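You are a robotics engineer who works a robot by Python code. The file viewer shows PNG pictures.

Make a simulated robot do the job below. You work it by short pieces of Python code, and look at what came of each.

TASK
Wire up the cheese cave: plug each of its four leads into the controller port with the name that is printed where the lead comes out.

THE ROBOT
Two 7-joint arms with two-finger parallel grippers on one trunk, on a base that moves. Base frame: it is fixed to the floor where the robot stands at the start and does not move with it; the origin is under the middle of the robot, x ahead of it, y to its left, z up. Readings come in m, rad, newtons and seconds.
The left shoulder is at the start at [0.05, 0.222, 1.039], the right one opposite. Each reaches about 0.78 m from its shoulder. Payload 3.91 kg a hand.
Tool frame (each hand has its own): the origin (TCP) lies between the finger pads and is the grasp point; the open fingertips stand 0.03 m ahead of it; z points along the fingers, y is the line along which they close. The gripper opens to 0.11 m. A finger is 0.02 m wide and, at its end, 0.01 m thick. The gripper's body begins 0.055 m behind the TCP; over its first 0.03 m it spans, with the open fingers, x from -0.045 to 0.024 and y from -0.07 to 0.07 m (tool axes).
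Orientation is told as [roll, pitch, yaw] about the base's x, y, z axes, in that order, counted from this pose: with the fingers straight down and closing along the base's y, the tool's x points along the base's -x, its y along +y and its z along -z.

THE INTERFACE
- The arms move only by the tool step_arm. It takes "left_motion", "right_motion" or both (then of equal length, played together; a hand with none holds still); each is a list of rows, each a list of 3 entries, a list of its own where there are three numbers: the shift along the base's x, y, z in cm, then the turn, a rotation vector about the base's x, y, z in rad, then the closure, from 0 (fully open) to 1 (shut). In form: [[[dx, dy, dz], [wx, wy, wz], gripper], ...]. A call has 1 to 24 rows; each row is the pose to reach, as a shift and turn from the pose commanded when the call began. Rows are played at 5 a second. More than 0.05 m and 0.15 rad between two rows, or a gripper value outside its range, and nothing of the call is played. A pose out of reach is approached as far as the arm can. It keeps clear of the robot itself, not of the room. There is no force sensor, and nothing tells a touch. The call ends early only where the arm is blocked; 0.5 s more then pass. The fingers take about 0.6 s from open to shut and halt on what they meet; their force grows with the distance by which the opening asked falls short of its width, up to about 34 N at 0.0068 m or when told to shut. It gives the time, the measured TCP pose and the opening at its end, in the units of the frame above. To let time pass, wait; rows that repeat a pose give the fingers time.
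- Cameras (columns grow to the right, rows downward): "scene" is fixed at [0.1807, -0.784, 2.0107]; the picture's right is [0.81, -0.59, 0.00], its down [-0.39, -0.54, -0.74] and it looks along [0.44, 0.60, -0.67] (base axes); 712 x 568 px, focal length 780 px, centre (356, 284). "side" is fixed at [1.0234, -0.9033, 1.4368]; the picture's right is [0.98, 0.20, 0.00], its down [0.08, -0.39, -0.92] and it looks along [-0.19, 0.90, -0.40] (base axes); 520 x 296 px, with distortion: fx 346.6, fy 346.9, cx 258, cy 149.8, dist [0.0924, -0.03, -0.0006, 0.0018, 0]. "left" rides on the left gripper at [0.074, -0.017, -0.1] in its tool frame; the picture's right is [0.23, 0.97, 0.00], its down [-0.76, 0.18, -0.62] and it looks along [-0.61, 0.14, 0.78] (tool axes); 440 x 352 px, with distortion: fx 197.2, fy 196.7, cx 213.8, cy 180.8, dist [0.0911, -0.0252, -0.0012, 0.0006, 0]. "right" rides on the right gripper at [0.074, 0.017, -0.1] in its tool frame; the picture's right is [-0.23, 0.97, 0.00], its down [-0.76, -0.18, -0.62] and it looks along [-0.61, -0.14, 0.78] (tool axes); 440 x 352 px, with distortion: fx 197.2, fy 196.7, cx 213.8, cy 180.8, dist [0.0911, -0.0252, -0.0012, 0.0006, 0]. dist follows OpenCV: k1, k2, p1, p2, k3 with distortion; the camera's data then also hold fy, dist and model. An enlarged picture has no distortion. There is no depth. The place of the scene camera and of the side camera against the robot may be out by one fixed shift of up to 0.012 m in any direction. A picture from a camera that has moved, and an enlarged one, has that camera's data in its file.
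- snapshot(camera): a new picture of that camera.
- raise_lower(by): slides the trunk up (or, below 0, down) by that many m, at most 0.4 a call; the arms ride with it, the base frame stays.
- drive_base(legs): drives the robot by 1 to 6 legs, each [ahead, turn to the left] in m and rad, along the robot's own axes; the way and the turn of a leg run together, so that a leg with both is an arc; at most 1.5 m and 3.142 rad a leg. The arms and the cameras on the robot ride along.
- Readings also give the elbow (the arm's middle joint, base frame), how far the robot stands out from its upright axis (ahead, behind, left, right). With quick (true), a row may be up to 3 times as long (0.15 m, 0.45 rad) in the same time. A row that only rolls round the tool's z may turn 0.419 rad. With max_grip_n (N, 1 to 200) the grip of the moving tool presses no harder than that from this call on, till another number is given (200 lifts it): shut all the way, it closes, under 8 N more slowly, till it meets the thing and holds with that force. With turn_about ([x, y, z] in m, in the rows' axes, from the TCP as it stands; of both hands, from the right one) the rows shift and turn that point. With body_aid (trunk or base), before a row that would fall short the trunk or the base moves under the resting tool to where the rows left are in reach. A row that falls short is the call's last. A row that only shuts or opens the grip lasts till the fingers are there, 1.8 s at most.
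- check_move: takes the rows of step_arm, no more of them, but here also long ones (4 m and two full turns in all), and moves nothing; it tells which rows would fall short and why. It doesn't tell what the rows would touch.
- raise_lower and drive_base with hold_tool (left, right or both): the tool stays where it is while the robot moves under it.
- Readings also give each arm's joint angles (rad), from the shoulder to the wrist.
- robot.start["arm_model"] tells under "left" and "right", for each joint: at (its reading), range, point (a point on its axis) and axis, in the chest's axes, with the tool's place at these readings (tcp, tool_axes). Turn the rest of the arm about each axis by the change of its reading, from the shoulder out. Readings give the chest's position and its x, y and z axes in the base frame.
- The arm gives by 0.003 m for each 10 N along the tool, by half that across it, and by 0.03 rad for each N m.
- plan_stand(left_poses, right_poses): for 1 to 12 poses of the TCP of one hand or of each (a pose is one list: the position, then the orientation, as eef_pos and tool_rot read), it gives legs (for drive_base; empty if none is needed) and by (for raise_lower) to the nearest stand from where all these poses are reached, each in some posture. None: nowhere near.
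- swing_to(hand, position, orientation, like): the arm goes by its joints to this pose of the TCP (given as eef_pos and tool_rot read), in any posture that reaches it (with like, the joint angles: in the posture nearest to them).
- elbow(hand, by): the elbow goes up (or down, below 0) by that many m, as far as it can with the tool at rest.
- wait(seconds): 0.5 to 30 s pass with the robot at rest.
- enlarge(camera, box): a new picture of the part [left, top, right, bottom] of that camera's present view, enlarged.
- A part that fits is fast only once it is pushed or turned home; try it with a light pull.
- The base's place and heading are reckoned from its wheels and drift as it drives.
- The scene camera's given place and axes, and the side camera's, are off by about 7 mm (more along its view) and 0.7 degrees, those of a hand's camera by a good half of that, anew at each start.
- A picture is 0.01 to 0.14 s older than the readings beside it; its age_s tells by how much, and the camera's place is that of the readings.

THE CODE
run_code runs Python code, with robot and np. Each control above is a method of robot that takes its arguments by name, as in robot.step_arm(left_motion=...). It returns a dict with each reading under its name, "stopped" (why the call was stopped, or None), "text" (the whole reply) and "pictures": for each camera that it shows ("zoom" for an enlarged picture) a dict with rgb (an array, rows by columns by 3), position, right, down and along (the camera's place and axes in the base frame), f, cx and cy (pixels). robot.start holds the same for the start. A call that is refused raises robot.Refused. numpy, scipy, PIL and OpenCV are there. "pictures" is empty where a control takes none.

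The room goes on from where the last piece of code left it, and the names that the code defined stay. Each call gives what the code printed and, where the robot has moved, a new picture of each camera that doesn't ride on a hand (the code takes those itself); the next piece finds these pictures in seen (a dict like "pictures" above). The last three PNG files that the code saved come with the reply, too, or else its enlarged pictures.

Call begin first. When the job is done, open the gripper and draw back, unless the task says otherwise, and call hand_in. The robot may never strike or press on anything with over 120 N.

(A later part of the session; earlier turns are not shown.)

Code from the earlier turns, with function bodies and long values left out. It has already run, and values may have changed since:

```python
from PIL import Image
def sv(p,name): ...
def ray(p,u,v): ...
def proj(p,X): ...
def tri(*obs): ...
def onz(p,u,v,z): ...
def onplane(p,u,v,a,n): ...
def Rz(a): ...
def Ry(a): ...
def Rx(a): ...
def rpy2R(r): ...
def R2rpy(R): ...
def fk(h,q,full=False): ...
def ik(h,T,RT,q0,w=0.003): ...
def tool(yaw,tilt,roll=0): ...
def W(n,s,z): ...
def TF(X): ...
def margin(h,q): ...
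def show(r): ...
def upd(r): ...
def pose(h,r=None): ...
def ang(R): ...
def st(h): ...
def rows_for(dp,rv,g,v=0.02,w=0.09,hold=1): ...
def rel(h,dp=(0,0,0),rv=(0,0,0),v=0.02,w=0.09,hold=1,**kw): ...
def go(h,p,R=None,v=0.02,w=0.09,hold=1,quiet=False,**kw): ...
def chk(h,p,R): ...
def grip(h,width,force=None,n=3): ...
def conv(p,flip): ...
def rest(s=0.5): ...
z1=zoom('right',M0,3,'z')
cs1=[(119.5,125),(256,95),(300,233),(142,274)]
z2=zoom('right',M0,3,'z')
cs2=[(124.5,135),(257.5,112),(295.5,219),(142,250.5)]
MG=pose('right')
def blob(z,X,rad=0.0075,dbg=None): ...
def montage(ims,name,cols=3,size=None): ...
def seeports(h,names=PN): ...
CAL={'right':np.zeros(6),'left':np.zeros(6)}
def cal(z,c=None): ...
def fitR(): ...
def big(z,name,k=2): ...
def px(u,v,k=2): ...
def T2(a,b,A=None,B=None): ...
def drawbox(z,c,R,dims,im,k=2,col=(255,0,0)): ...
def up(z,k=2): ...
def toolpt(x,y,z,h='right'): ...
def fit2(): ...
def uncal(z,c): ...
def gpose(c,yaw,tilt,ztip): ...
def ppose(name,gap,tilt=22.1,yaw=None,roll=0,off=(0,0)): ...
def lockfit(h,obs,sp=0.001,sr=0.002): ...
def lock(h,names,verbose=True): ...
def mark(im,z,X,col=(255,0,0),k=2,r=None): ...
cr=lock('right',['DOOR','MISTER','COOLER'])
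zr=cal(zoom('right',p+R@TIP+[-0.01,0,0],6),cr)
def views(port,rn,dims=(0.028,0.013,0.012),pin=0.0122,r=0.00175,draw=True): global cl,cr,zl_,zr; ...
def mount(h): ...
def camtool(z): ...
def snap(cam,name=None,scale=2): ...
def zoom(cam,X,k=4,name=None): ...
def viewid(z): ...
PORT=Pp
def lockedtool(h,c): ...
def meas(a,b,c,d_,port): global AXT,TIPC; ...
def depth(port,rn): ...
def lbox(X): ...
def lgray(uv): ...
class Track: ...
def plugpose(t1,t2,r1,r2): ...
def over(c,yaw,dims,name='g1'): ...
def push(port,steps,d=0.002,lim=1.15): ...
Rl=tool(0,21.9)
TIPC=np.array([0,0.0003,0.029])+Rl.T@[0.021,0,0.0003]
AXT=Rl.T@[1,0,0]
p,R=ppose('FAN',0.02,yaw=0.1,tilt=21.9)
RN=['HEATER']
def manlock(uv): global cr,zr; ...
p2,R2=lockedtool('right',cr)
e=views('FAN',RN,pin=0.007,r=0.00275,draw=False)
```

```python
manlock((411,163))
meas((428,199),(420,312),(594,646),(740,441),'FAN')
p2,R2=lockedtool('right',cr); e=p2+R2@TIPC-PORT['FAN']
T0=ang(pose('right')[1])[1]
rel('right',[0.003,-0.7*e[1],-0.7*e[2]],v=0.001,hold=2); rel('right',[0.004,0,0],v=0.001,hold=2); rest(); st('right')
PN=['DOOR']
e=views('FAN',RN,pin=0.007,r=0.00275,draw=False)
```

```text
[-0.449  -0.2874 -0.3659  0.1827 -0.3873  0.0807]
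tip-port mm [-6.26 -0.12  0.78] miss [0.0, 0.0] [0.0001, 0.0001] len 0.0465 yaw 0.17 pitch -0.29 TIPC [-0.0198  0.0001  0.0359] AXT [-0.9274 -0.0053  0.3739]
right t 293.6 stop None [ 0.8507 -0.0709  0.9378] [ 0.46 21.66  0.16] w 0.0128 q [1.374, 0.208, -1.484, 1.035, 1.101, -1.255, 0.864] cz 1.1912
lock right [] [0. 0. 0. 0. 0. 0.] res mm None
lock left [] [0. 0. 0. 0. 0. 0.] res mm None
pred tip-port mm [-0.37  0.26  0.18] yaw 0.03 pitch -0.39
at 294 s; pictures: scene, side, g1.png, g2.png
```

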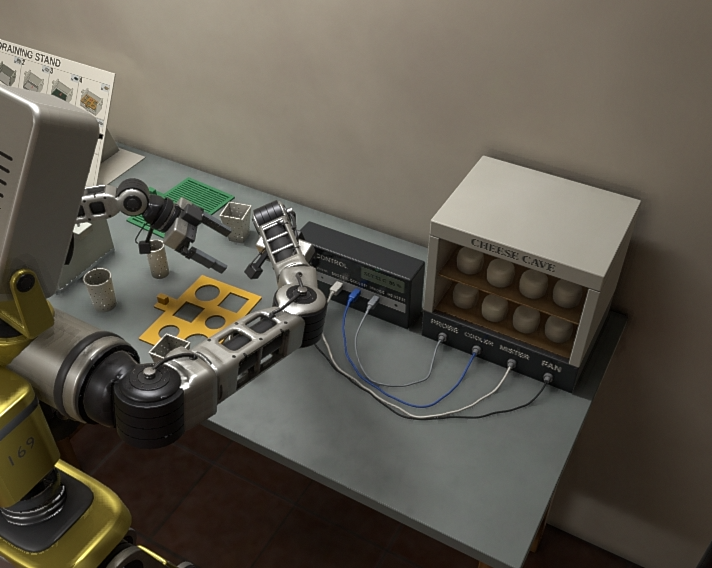

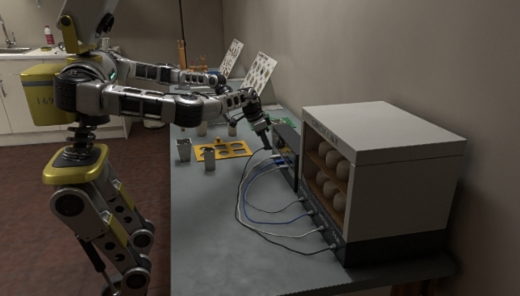

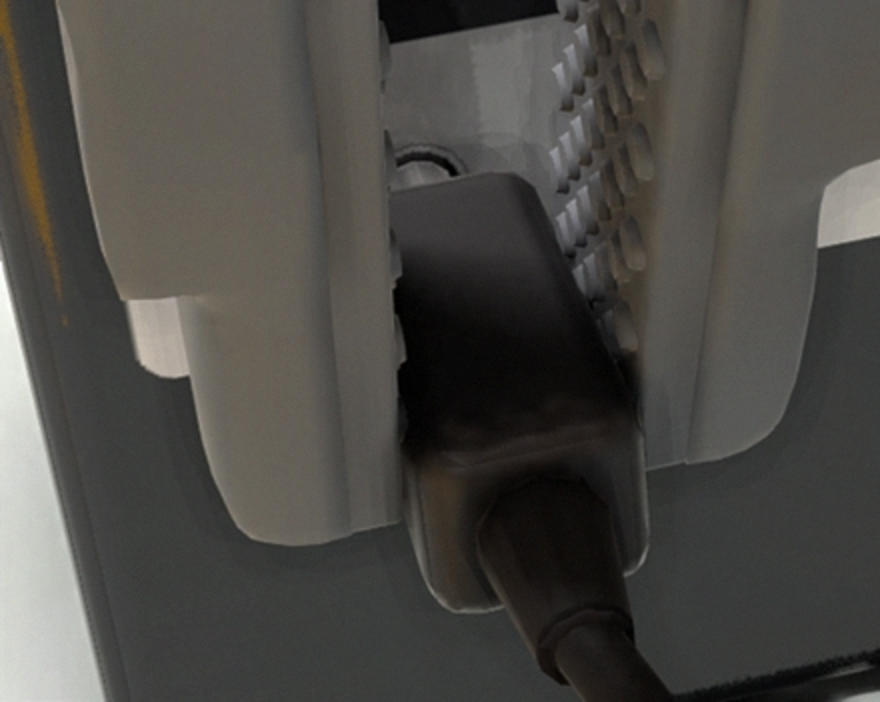

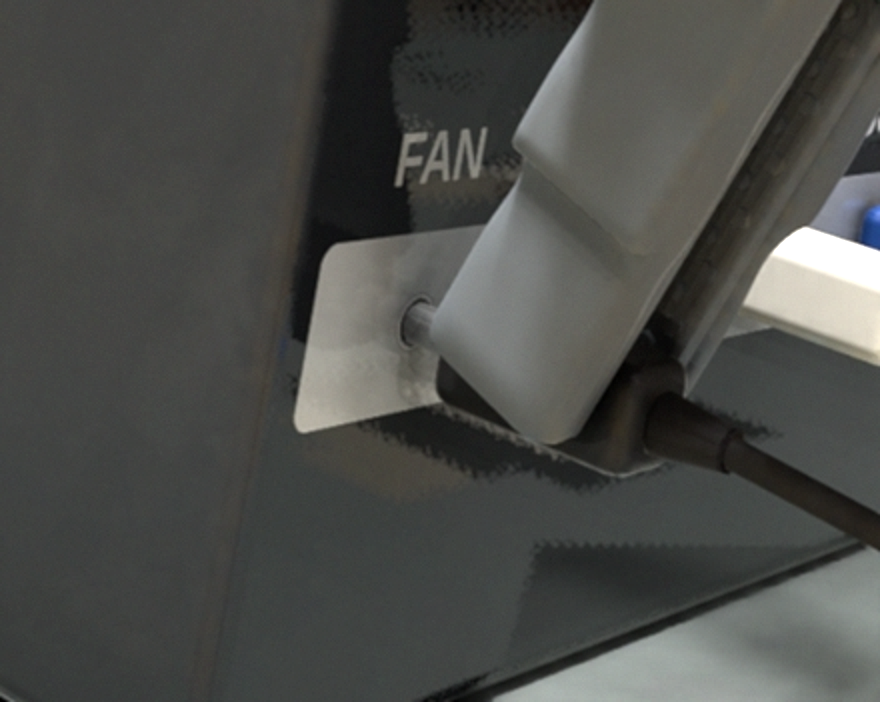

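```python
PORT['LBL']=PORT['FAN']+[0,0.016,0.009]
tr=Track('FAN','LBL',back=0.043)
for i in range(5):
    rel('right',[0.002,0,0],v=0.001,hold=2); rest(); tr(); print(pose('right')[0])
    if ang(pose('right')[1])[1]<T0-1.15: print('limit'); break
e=views('FAN',RN,pin=0.007,r=0.00275,draw=False)
```

```text
plug advance mm 1.44 [array([-24,  -6]), array([-3,  2])] tilt [ 0.18 21.77  0.32]
[ 0.8519 -0.0715  0.9376]
   plug advance mm 2.62 [array([-43, -12]), array([-5,  3])] tilt [ 0.18 21.72  0.32]
[ 0.8523 -0.0701  0.9376]
   plug advance mm 3.46 [array([-58, -17]), array([-9,  6])] tilt [ 0.35 21.37  0.32]
[ 0.8547 -0.0705  0.9379]
   plug advance mm 4.4 [array([-74, -22]), array([-12,   8])] tilt [ 0.04 21.26  0.27]
[ 0.856  -0.0705  0.9384]
   plug advance mm 7.7 [array([-123,  -41]), array([-12,   5])] tilt [ 0.12 21.6   0.16]
[ 0.8588 -0.07    0.9373]
lock right [] [0. 0. 0. 0. 0. 0.] res mm None
lock left [] [0. 0. 0. 0. 0. 0.] res mm None
pred tip-port mm [ 6.85  1.11 -0.02] yaw -0.11 pitch -0.55
at 301 s; pictures: scene, side, g1.png, g2.png
```

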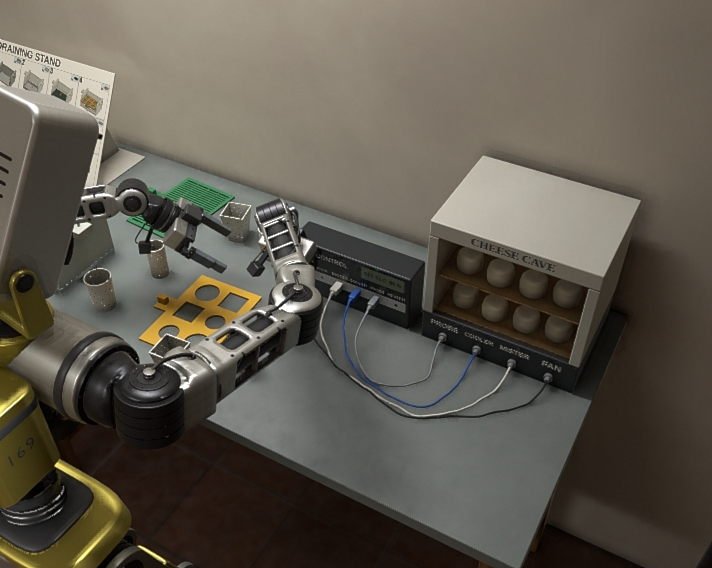

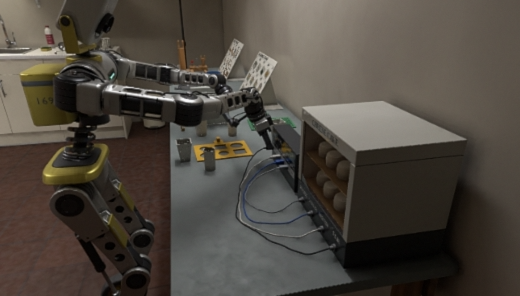

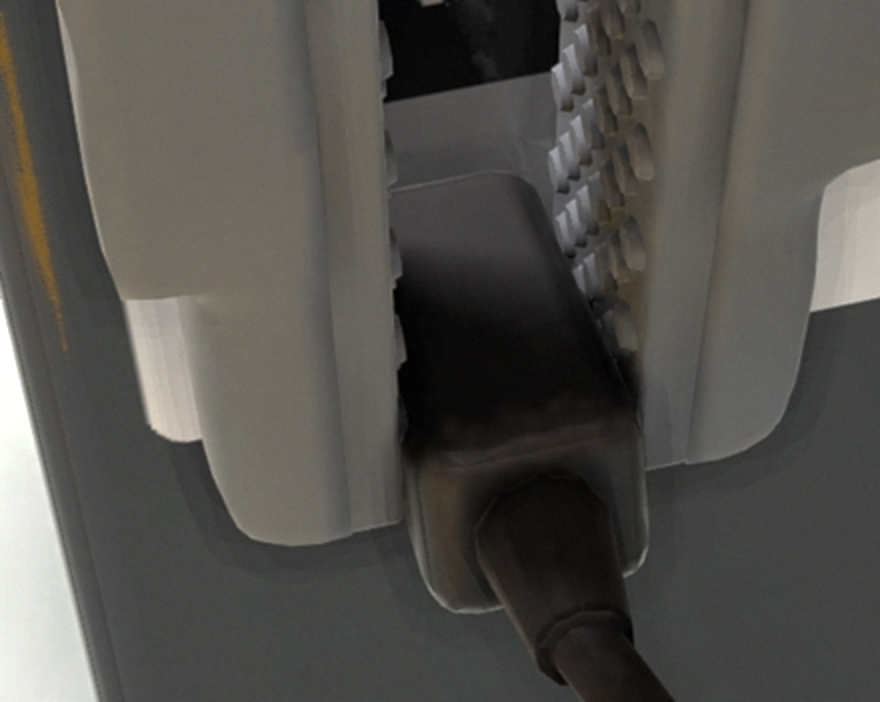

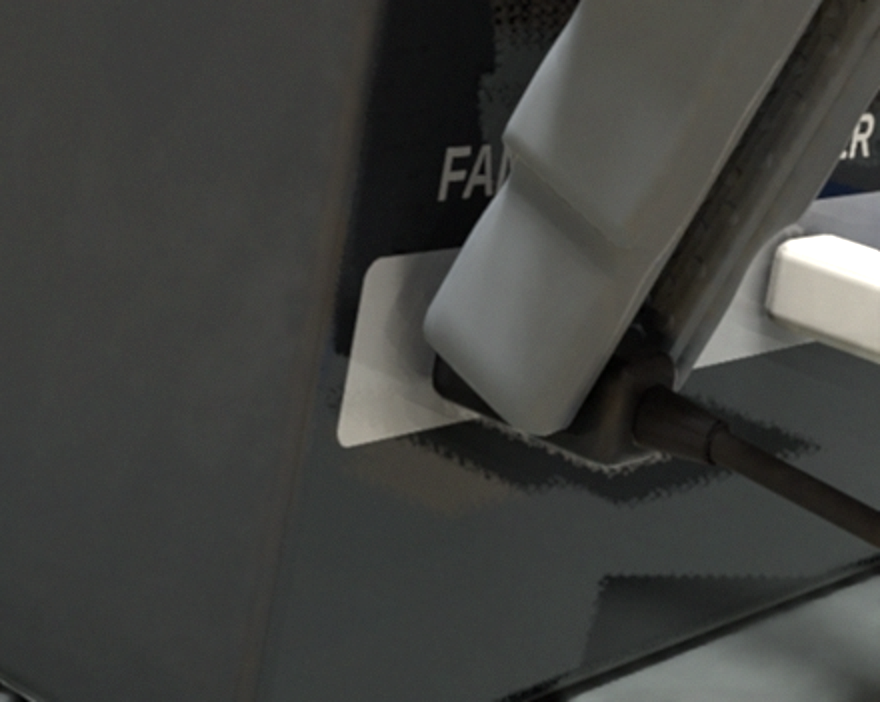

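```python
tr=Track('FAN','LBL',back=0.037)
for d in (0.0013,0.0013,0.0012,-0.0063,-0.002,0.0075,-0.005):
    rel('right',[d,0,0],v=0.002,hold=2); rest(); print(d,end=''); tr()
e=views('FAN',RN,pin=0.007,r=0.00275,draw=False)
```

```text
0.0013   plug advance mm 0.16 [array([-6, -2]), array([-5,  2])] tilt [ 0.18 21.49  0.32]
0.0013   plug advance mm 0.3 [array([-10,  -2]), array([-8,  5])] tilt [ 0.14 21.09  0.21]
0.0012   plug advance mm 0.24 [array([-10,  -2]), array([-9,  5])] tilt [ 0.14 21.09  0.21]
-0.0063   plug advance mm 0.07 [array([12, -6]), array([14, -8])] tilt [ 0.36 21.77  0.48]
-0.002   plug advance mm -0.02 [array([16, -5]), array([ 19, -13])] tilt [ 0.41 22.29  0.58]
0.0075   plug advance mm 0.24 [array([-9, -4]), array([-8,  3])] tilt [ 0.14 21.09  0.21]
-0.005   plug advance mm 0.15 [array([ 3, -5]), array([ 5, -4])] tilt [ 0.24 21.54  0.32]
lock right [] [0. 0. 0. 0. 0. 0.] res mm None
lock left [] [0. 0. 0. 0. 0. 0.] res mm None
pred tip-port mm [7.34 1.08 0.04] yaw -0.07 pitch -0.48
at 311 s; pictures: scene, side, g1.png, g2.png
```

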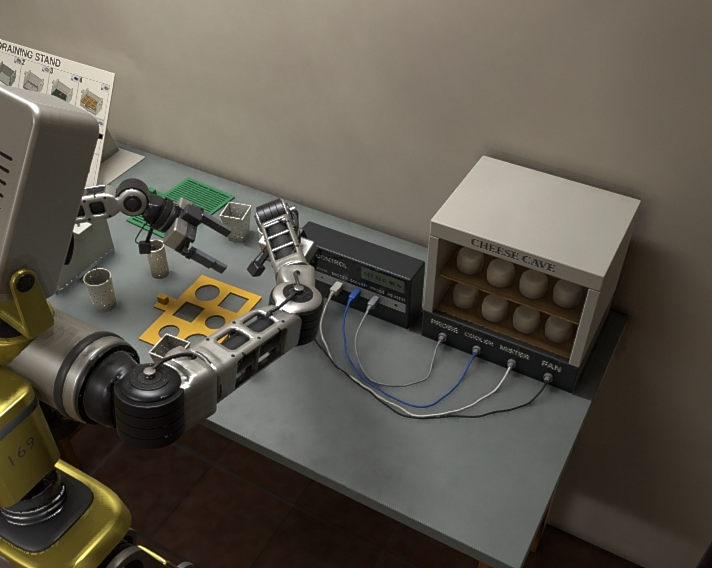

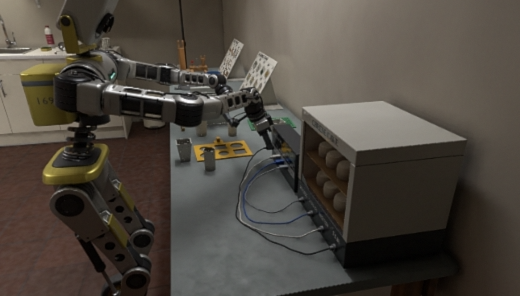

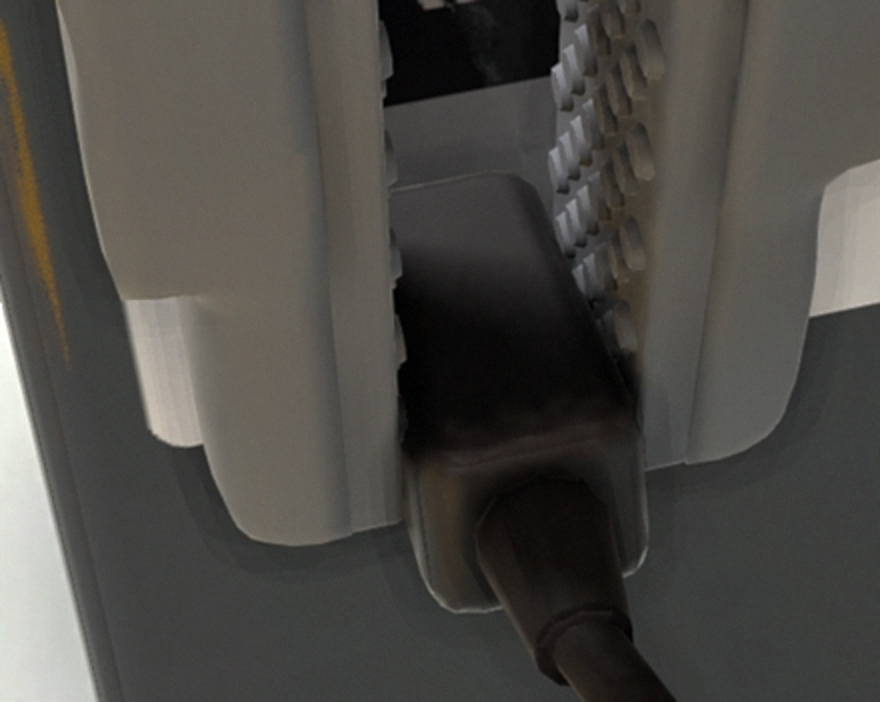

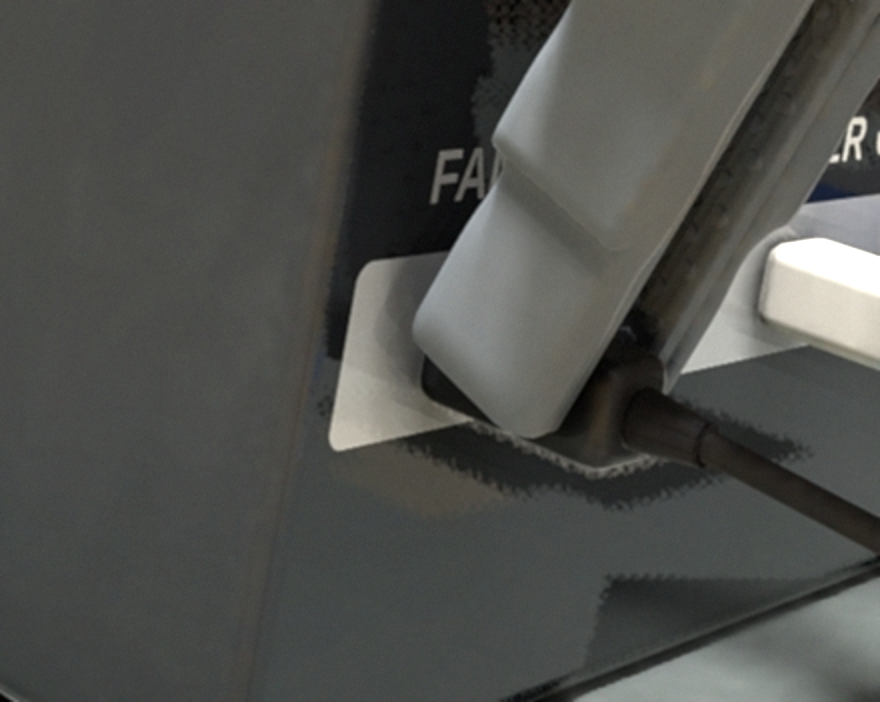

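```python
grip('right',0.03,n=4); rest()
p,R=pose('right'); rel('right',-R[:,2]*0.03+[0,0,0.025],v=0.01); rest()
zl4=cal(zoom('left',PORT['DOOR']+[-0.025,-0.02,0],4)); im=np.clip(up(zl4)*1.5,0,255).astype(np.uint8); Image.fromarray(im).save('a.png')
go('left',[0.68,0.20,1.10],tool(-40,40))
grip('right',0.11)
go('right',[0.80,-0.17,1.04],tool(0,0)); rest()
v1=cal(zoom('right',[0.77,-0.19,0.87],1.6)); big(v1,'g1')
go('right',[0.77,-0.11,1.04],tool(-30,5)); rest()
v2=cal(zoom('right',[0.77,-0.19,0.87],1.6)); big(v2,'g2')
```

```text
right width 0.0298 None
left t 317.0 stop None [0.6791 0.2011 1.1001] [-40.07  40.16  -0.09] w 0.1101 q [1.365, 1.218, -1.143, 2.154, 1.475, -1.124, 0.255] cz 1.1952
right width 0.11 None
right t 319.9 stop None [ 0.8004 -0.1686  1.0389] [ 0.34 -0.   -0.11] w 0.11 q [1.527, 0.401, -1.351, 1.068, 1.435, -1.73, 0.639] cz 1.1952
right t 322.3 stop None [ 0.7704 -0.111   1.0391] [-30.25   4.98   0.11] w 0.11 q [1.529, 0.368, -1.374, 1.293, 1.396, -1.723, 1.421] cz 1.1911
at 323 s; pictures: scene, side, a.png, g1.png, g2.png
```

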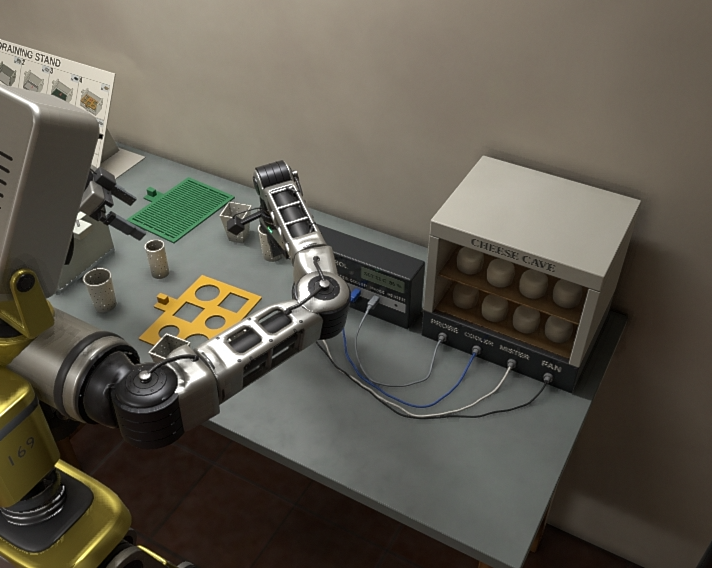

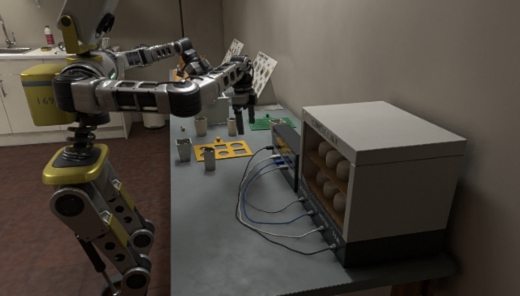

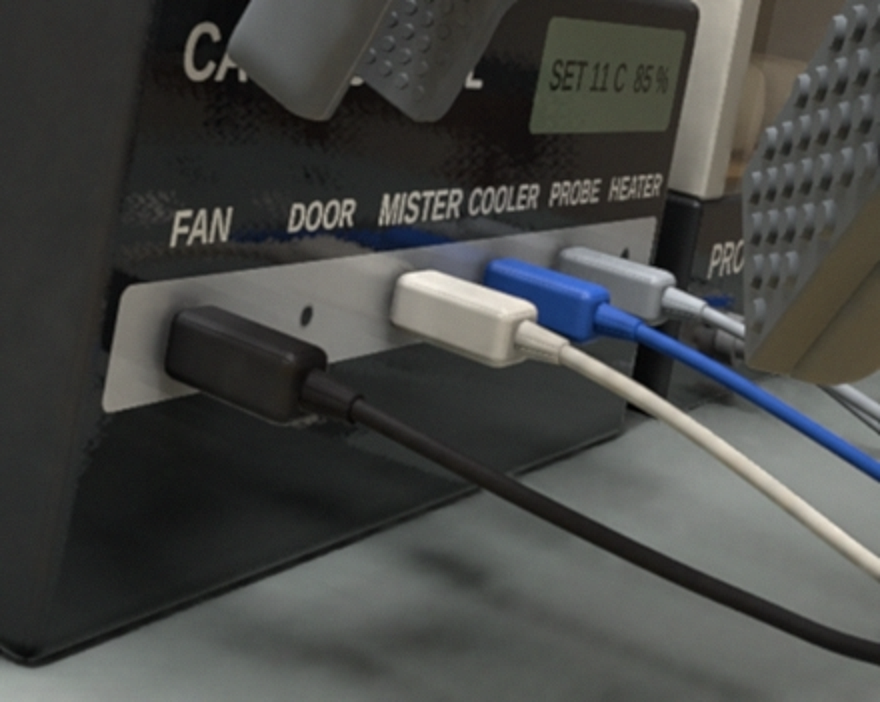

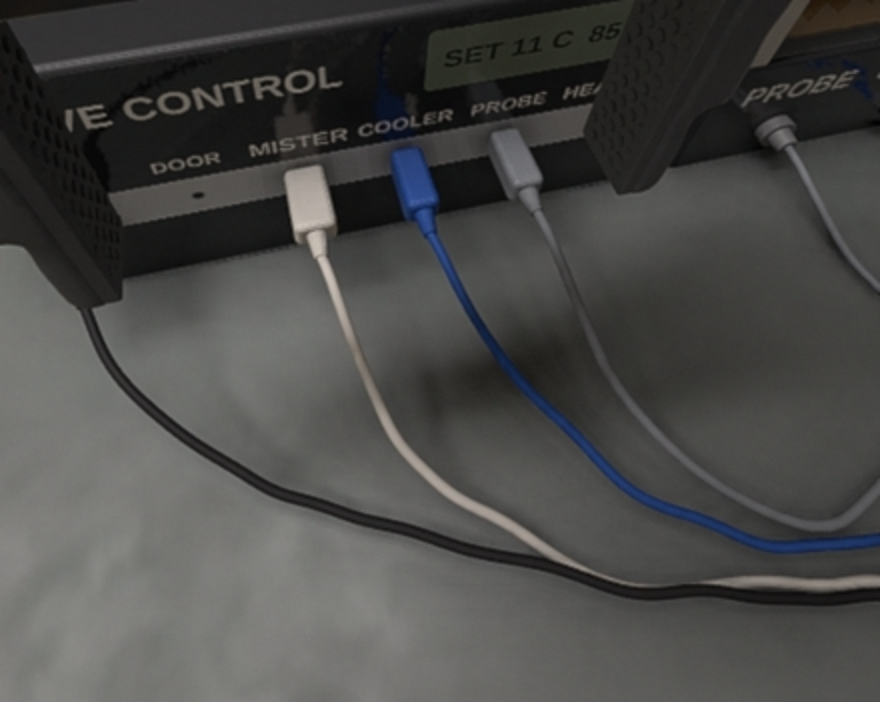

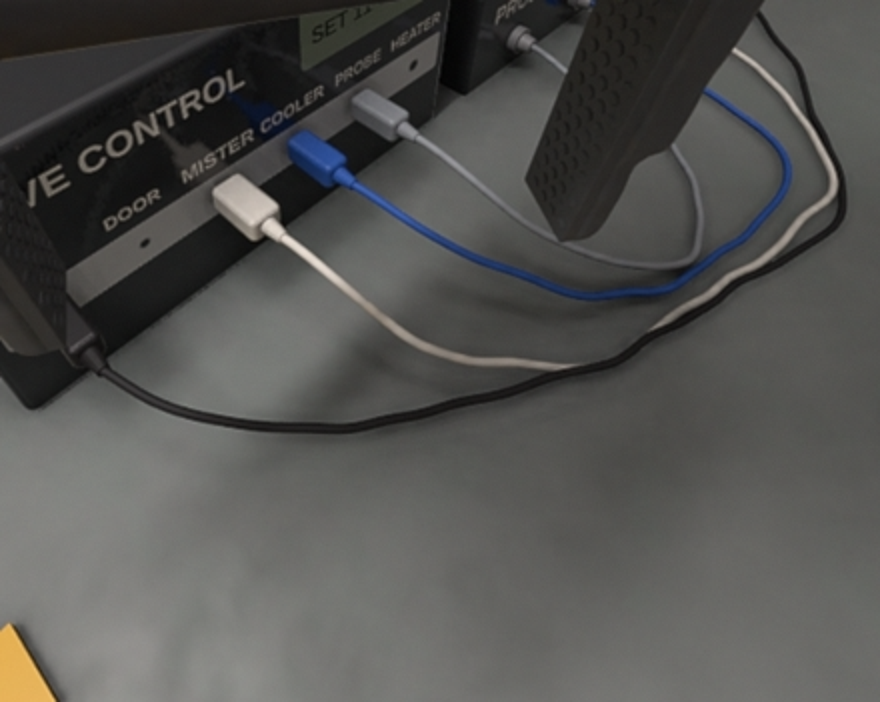

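```python
L1=dict(white=[(322,258),(335,295),(350,337),(368,385),(392,435),(415,464),(450,494),(500,520),(540,547),(580,570)],
 blue=[(433,238),(455,282),(480,327),(508,367),(540,402),(575,435),(610,472),(640,496),(690,516),(740,538),(780,547)],
 grey=[(540,214),(562,265),(583,315),(603,365),(640,415),(680,458),(730,494),(780,519),(825,527)],
 black=[(88,312),(105,357),(135,396),(180,433),(230,466),(280,493),(340,512),(400,526),(470,550),(540,563)])
L2=dict(white=[(281,236),(320,267),(360,300),(400,331),(430,349),(470,360),(520,363),(570,368),(600,368)],
 blue=[(354,185),(400,215),(450,246),(490,264),(540,281),(575,294),(620,294),(665,288),(700,266),(745,236)],
 grey=[(417,137),(455,165),(490,194),(530,224),(570,245),(610,260),(655,267),(690,259),(698,230)],
 black=[(103,370),(140,395),(180,411),(230,423),(290,428),(350,428),(420,415),(490,398),(550,377),(610,364)])
from scipy.interpolate import interp1d
CB={}
for n in L1:
    q=np.array(L2[n],float); tt=np.linspace(0,1,len(q)); dq=interp1d(tt,q,axis=0,kind='quadratic')(np.linspace(0,1,200)); out=[]
    for a_ in L1[n]:
        best=None
        for b_ in dq:
            X,m=tri((v1,*px(*a_)),(v2,*px(*b_)))
            if 0.85<X[2]<0.92:
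                o,d=ray(v1,*px(*a_)); mm=np.linalg.norm(np.cross(X-o,d))
                if best is None or mm<best[0]: best=(mm,X)
        if best: out.append(best[1])
    CB[n]=np.array(out); print(n); print(CB[n].round(3))
z1c=dict(z1); z2c=dict(z2); z1c['tool']=camtool(z1c); z2c['tool']=camtool(z2c)
M0=np.mean([tri((cal(z1c),*a_),(cal(z2c),*b_))[0] for a_,b_ in zip(cs1,cs2)],0); print('M0',M0,MG[0])
from PIL import ImageDraw
im=Image.new('RGB',(900,700),'white'); dr=ImageDraw.Draw(im)
def mp(X): return (450-(X[1]+0.18)*3500,30+(0.885-X[0])*3500)
for n in CB:
    dr.line([mp(x) for x in CB[n]],fill={'white':'orange'}.get(n,n),width=14)
    for x in CB[n]: dr.text(np.add(mp(x),(10,-5)).tolist(),'%d'%(1000*(x[2]-0.854)),fill='red')
for hw in (0.017,0.0275): dr.polygon([mp(M0+Rz(0.06)@[a*hw,b*hw,0]) for a,b in[(1,1),(1,-1),(-1,-1),(-1,1)]],outline='green')
c=mp(M0); dr.ellipse([c[0]-175,c[1]-175,c[0]+175,c[1]+175],outline='green'); dr.line([0,30,900,30],fill='black'); im.save('map.png')
```

```text
white
[[ 0.843 -0.158  0.913]
 [ 0.828 -0.16   0.91 ]
 [ 0.813 -0.163  0.906]
 [ 0.797 -0.166  0.901]
 [ 0.78  -0.17   0.894]
 [ 0.771 -0.176  0.888]
 [ 0.76  -0.186  0.883]
 [ 0.75  -0.202  0.874]
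 [ 0.74  -0.213  0.871]
 [ 0.73  -0.226  0.864]]
blue
[[ 0.841 -0.202  0.914]
 [ 0.823 -0.205  0.91 ]
 [ 0.806 -0.21   0.905]
 [ 0.792 -0.216  0.898]
 [ 0.78  -0.225  0.893]
 [ 0.767 -0.234  0.887]
 [ 0.754 -0.243  0.881]
 [ 0.745 -0.251  0.878]
 [ 0.736 -0.268  0.871]
 [ 0.726 -0.283  0.869]
 [ 0.721 -0.295  0.868]]
grey
[[ 0.842 -0.246  0.914]
 [ 0.821 -0.247  0.91 ]
 [ 0.802 -0.248  0.905]
 [ 0.784 -0.249  0.902]
 [ 0.767 -0.257  0.893]
 [ 0.752 -0.267  0.886]
 [ 0.739 -0.283  0.877]
 [ 0.728 -0.299  0.871]
 [ 0.722 -0.315  0.867]]
black
[[ 0.842 -0.072  0.911]
 [ 0.824 -0.078  0.909]
 [ 0.81  -0.087  0.905]
 [ 0.797 -0.099  0.898]
 [ 0.784 -0.114  0.893]
 [ 0.773 -0.129  0.888]
 [ 0.763 -0.148  0.882]
 [ 0.756 -0.168  0.871]
 [ 0.744 -0.189  0.874]
 [ 0.735 -0.212  0.868]]
M0 [ 0.8076 -0.1804  0.9333] [ 0.8095 -0.1812  0.9382]
at 323 s; pictures: map.png
```

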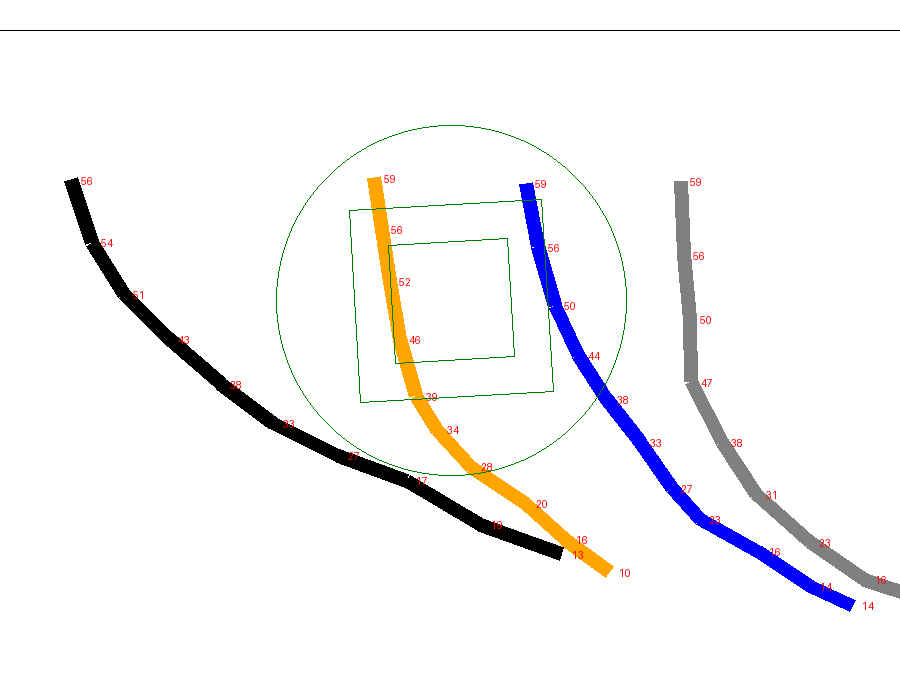

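```python
DC={n:interp1d(np.arange(len(c)),c,axis=0)(np.linspace(0,len(c)-1,120)) for n,c in CB.items()}
def clear(n,s_,yaw):
    out={}
    for k,c in DC.items():
        q=(c-[n,s_,0])@Rz(np.radians(yaw)); hw=0.0172+(c[:,2]-0.854)/0.079*0.0103
        d=np.abs(q[:,:2])-hw[:,None]; sd=np.linalg.norm(np.maximum(d,0),axis=1)+np.minimum(d.max(1),0); out[k]=sd.min()-0.002
    return out
for lim in (0.015,0.025,0.033,0.04,0.044):
  for ylim in (15,22):
    best=(-1,)
    for n in np.arange(0.76,0.825,0.001):
        for s_ in np.arange(-0.225,-0.13,0.001):
            if np.hypot(n-M0[0],s_-M0[1])>lim: continue
            for yaw in np.arange(3.4,3.4+ylim+0.1,ylim/4):
                c=min(clear(n,s_,yaw).values())
                if c>best[0]: best=(c,n,s_,yaw)
    print(lim,ylim,np.round(best,4),np.hypot(best[1]-M0[0],best[2]-M0[1]).round(4))
```

```text
0.015 15 [-0.0043  0.797  -0.189  14.65  ] 0.0137
0.015 22 [-0.0044  0.797  -0.189  14.4   ] 0.0137
0.025 15 [-0.0041  0.794  -0.191  18.4   ] 0.0172
0.025 22 [-0.0037  0.788  -0.194  25.4   ] 0.0239
0.033 15 [-0.0041  0.794  -0.191  18.4   ] 0.0172
0.033 22 [-0.0037  0.788  -0.194  25.4   ] 0.0239
0.04 15 [-0.0026  0.801  -0.141  10.9   ] 0.0399
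0.04 22 [-0.0027  0.801  -0.141  14.4   ] 0.0399
0.044 15 [-0.     0.809 -0.137 10.9  ] 0.0434
0.044 22 [-0.0005  0.808  -0.137  14.4   ] 0.0434
at 323 s; pictures: none, as the robot has not moved
```

```python
go('right',[0.66,-0.06,1.05],tool(3.9,0))
go('right',[0.552,0.021,1.01],tool(3.9,0)); rest()
m1=cal(zoom('right',[0.552,0.021,0.93],2.5)); big(m1,'g1')
```

```text
right t 324.6 stop None [ 0.6586 -0.059   1.0504] [ 3.95  0.17 -0.23] w 0.11 q [1.555, 0.41, -1.393, 1.712, 1.576, -1.745, 1.225] cz 1.1913
right t 326.6 stop None [0.5531 0.021  1.0107] [ 3.72 -0.4   0.11] w 0.11 q [1.478, 0.201, -1.457, 1.923, 1.525, -1.689, 1.644] cz 1.1914
at 327 s; pictures: scene, side, g1.png
```

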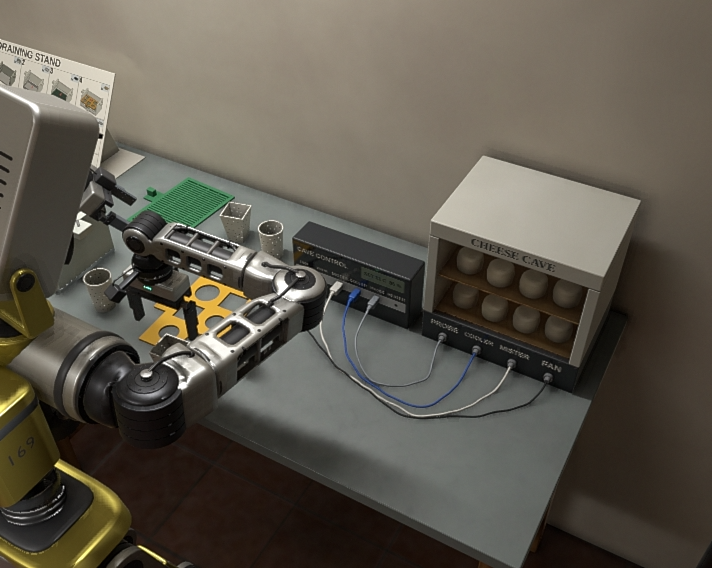

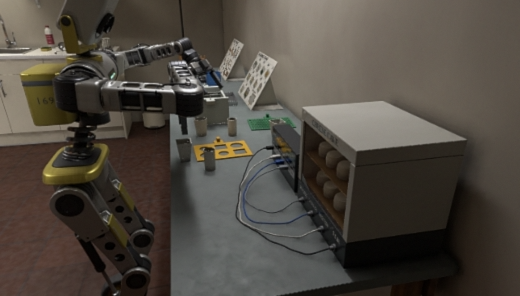

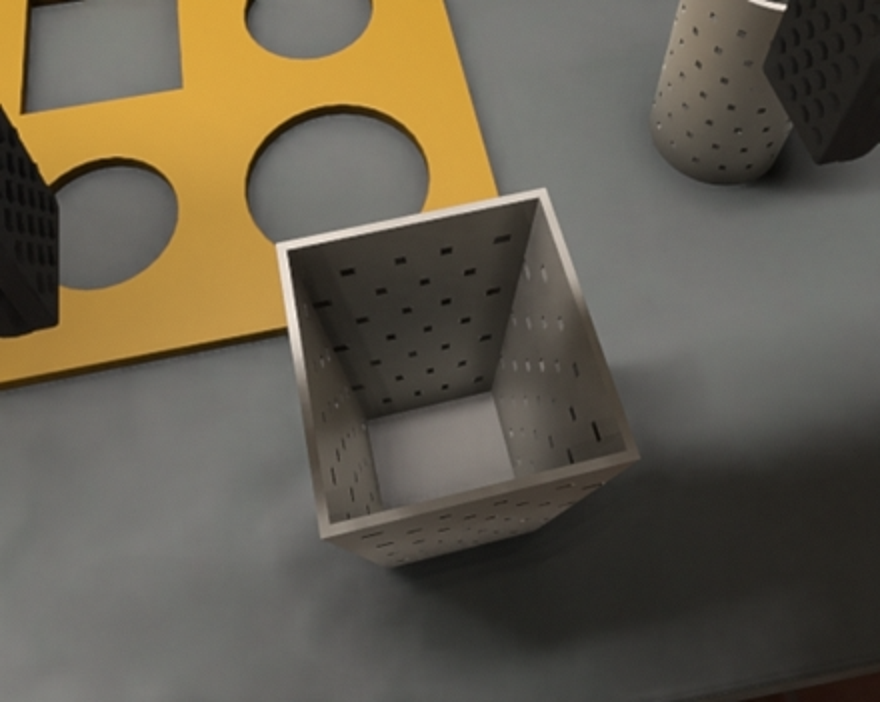

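```python
cn=np.array([onz(m1,*px(*c),0.933) for c in [(276,243),(546,187),(640,459),(321,538)]]); print(cn); mc=cn.mean(0)
d=(cn[0]+cn[1]-cn[2]-cn[3]); my=np.degrees(np.arctan2(d[1],d[0])); print(mc,my, onz(m1,*px(388,568),0.854),onz(m1,*px(533,533),0.854))
grip('right',0.085)
go('right',[mc[0],mc[1],0.946],tool(my,0),v=0.012); rest(); go('right',[mc[0],mc[1],0.946],tool(my,0),hold=2)
grip('right',0.064); grip('right',0.0,force=12,n=5); rest(); st('right'); MG2=pose('right')
rel('right',[0,0,0.02],v=0.007); rel('right',[0,0,0.095],v=0.015); rest(); a=snap('right','a')
MT=np.array([0.794,-0.191])
go('right',[MT[0],MT[1],1.06],tool(17,0),v=0.015); rest()
z=zoom('side',[0.794,-0.191,0.95],4,'z')
```

```text
[[ 0.5765  0.0509  0.933 ]
 [ 0.58   -0.0041  0.933 ]
 [ 0.525  -0.0073  0.933 ]
 [ 0.5216  0.0474  0.933 ]]
[0.5508 0.0218 0.933 ] 3.478749635972774 [0.5318 0.0382 0.854 ] [0.5336 0.0034 0.854 ]
right width 0.0848 None
right t 329.7 stop None [0.5496 0.0221 0.9447] [ 3.78  0.17 -0.17] w 0.0848 q [1.37, 0.201, -1.574, 1.922, 1.368, -1.6, 1.646] cz 1.1914
right t 330.9 stop None [0.5516 0.0216 0.9472] [ 3.26  0.23 -0.34] w 0.0848 q [1.37, 0.202, -1.573, 1.918, 1.37, -1.602, 1.649] cz 1.1914
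right width 0.064 None
right width 0.0553 None
right t 334.2 stop None [0.5519 0.0212 0.9472] [ 3.38 -0.17  0.34] w 0.0553 q [1.368, 0.208, -1.569, 1.92, 1.372, -1.597, 1.646] cz 1.1914
right t 342.5 stop None [ 0.7959 -0.1923  1.0596] [16.9   0.11 -0.34] w 0.0553 q [1.597, 0.473, -1.403, 1.114, 1.504, -1.74, 0.335] cz 1.1912
at 343 s; pictures: scene, side, a.png, z.png
```

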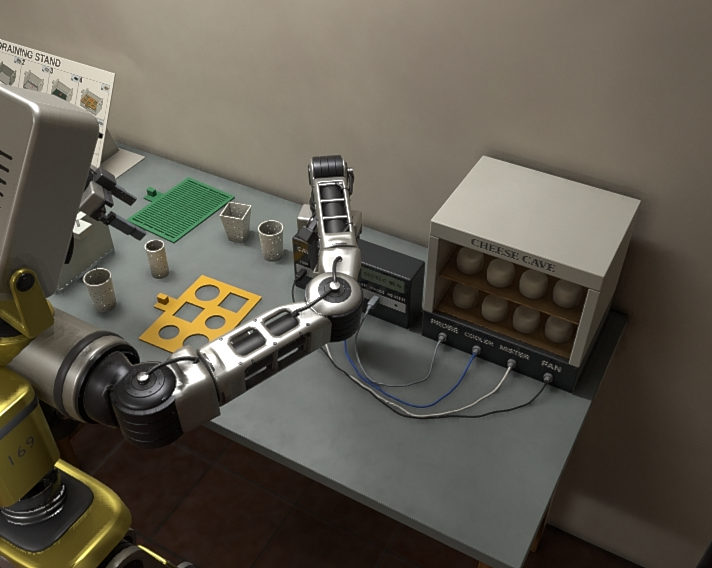

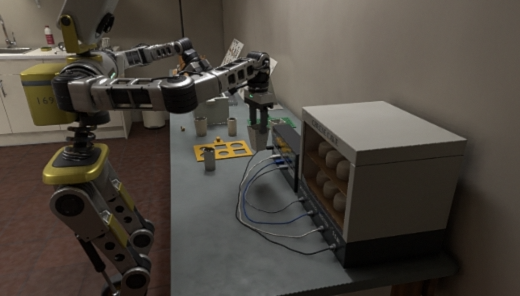

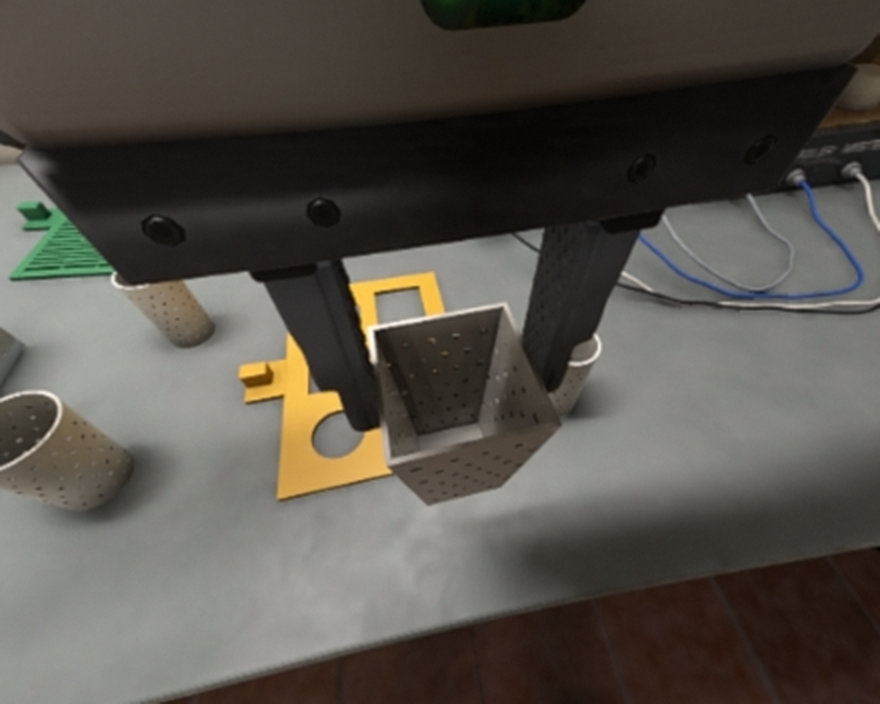

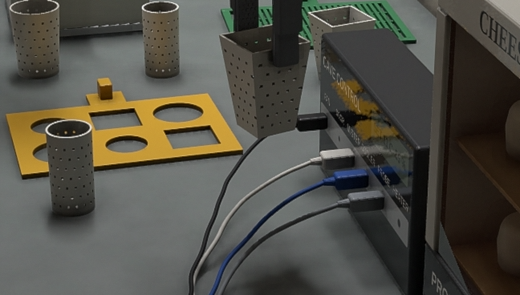

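```python
go('right',[MT[0]+0.001,MT[1],1.015],tool(17,0),v=0.01); rest(); go('right',[MT[0]+0.001,MT[1],0.992],tool(17,0),v=0.006,hold=2); rest(); st('right')
z=cal(zoom('right',[0.79,-0.191,0.9],2.5)); big(z,'g1'); z=zoom('side',[0.80,-0.191,0.91],7); big(z,'z')
```

```text
right t 344.5 stop None [ 0.7954 -0.1919  1.0145] [16.84  0.06  0.06] w 0.0553 q [1.511, 0.483, -1.412, 1.133, 1.468, -1.665, 0.34] cz 1.1912
right t 346.3 stop None [ 0.7942 -0.192   0.992 ] [17.42 -0.06  0.  ] w 0.0553 q [1.47, 0.485, -1.431, 1.138, 1.45, -1.616, 0.333] cz 1.1959
right t 346.8 stop None [ 0.7943 -0.1918  0.9922] [17.41 -0.06  0.11] w 0.0553 q [1.47, 0.485, -1.429, 1.138, 1.452, -1.616, 0.335] cz 1.1959
at 347 s; pictures: scene, side, g1.png, z.png
```

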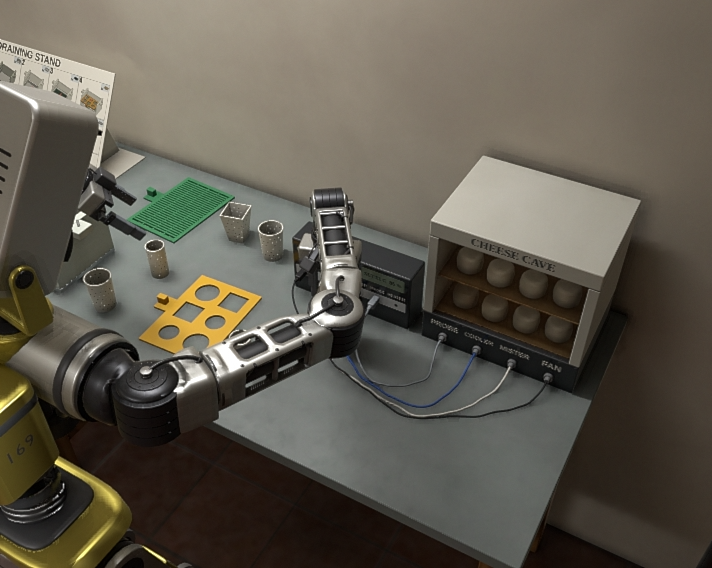

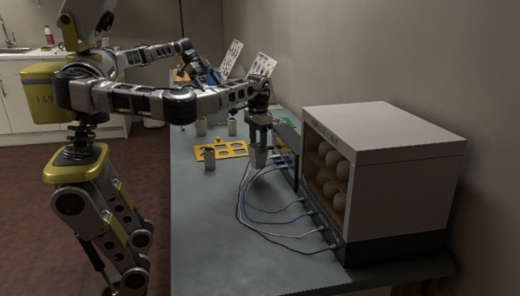

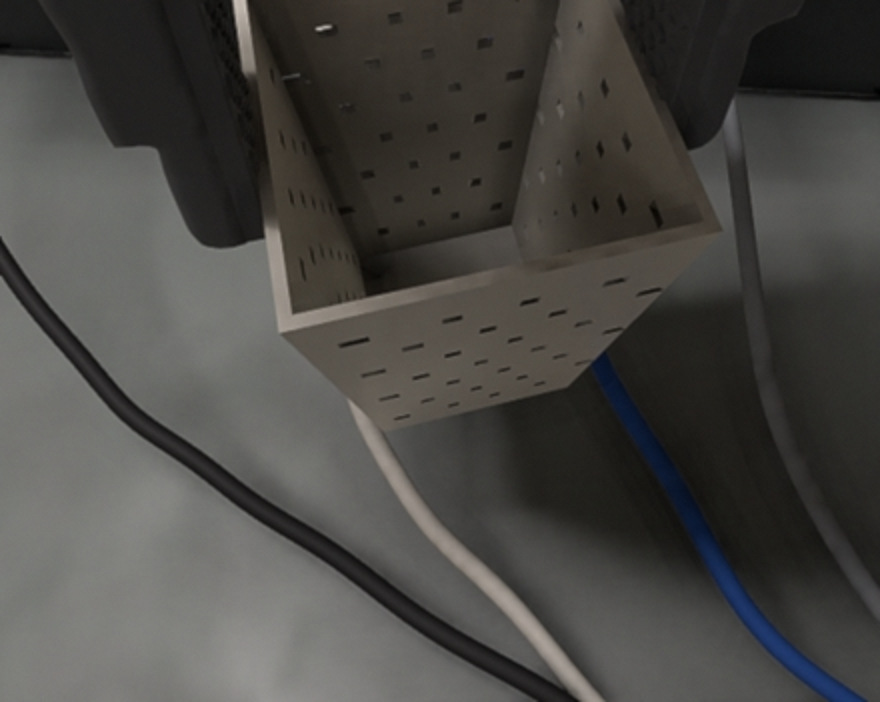

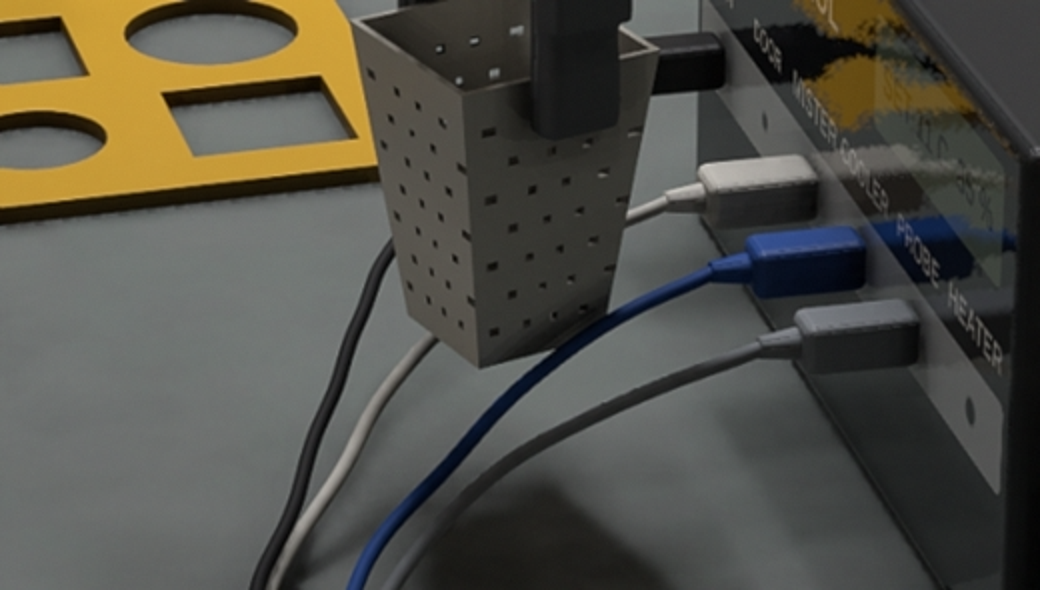

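```python
rel('right',[0.0,-0.0005,-0.02],v=0.004,hold=2); rest(); st('right')
z=cal(zoom('right',[0.79,-0.191,0.89],2.5)); big(z,'g2')
rel('right',[0.0,0,-0.02],v=0.004,hold=2); rest(); st('right')
z=cal(zoom('right',[0.79,-0.191,0.88],2.5)); big(z,'g1'); z=zoom('side',[0.80,-0.191,0.90],7); big(z,'z')
```

```text
right t 349.0 stop None [ 0.794  -0.1908  0.9717] [17.41 -0.06  0.11] w 0.0553 q [1.433, 0.482, -1.436, 1.131, 1.431, -1.581, 0.332] cz 1.1959
right t 351.0 stop None [ 0.7953 -0.1926  0.9515] [17.41 -0.06  0.11] w 0.0553 q [1.398, 0.476, -1.442, 1.117, 1.412, -1.548, 0.323] cz 1.1959
at 351 s; pictures: scene, side, g2.png, g1.png, z.png
```

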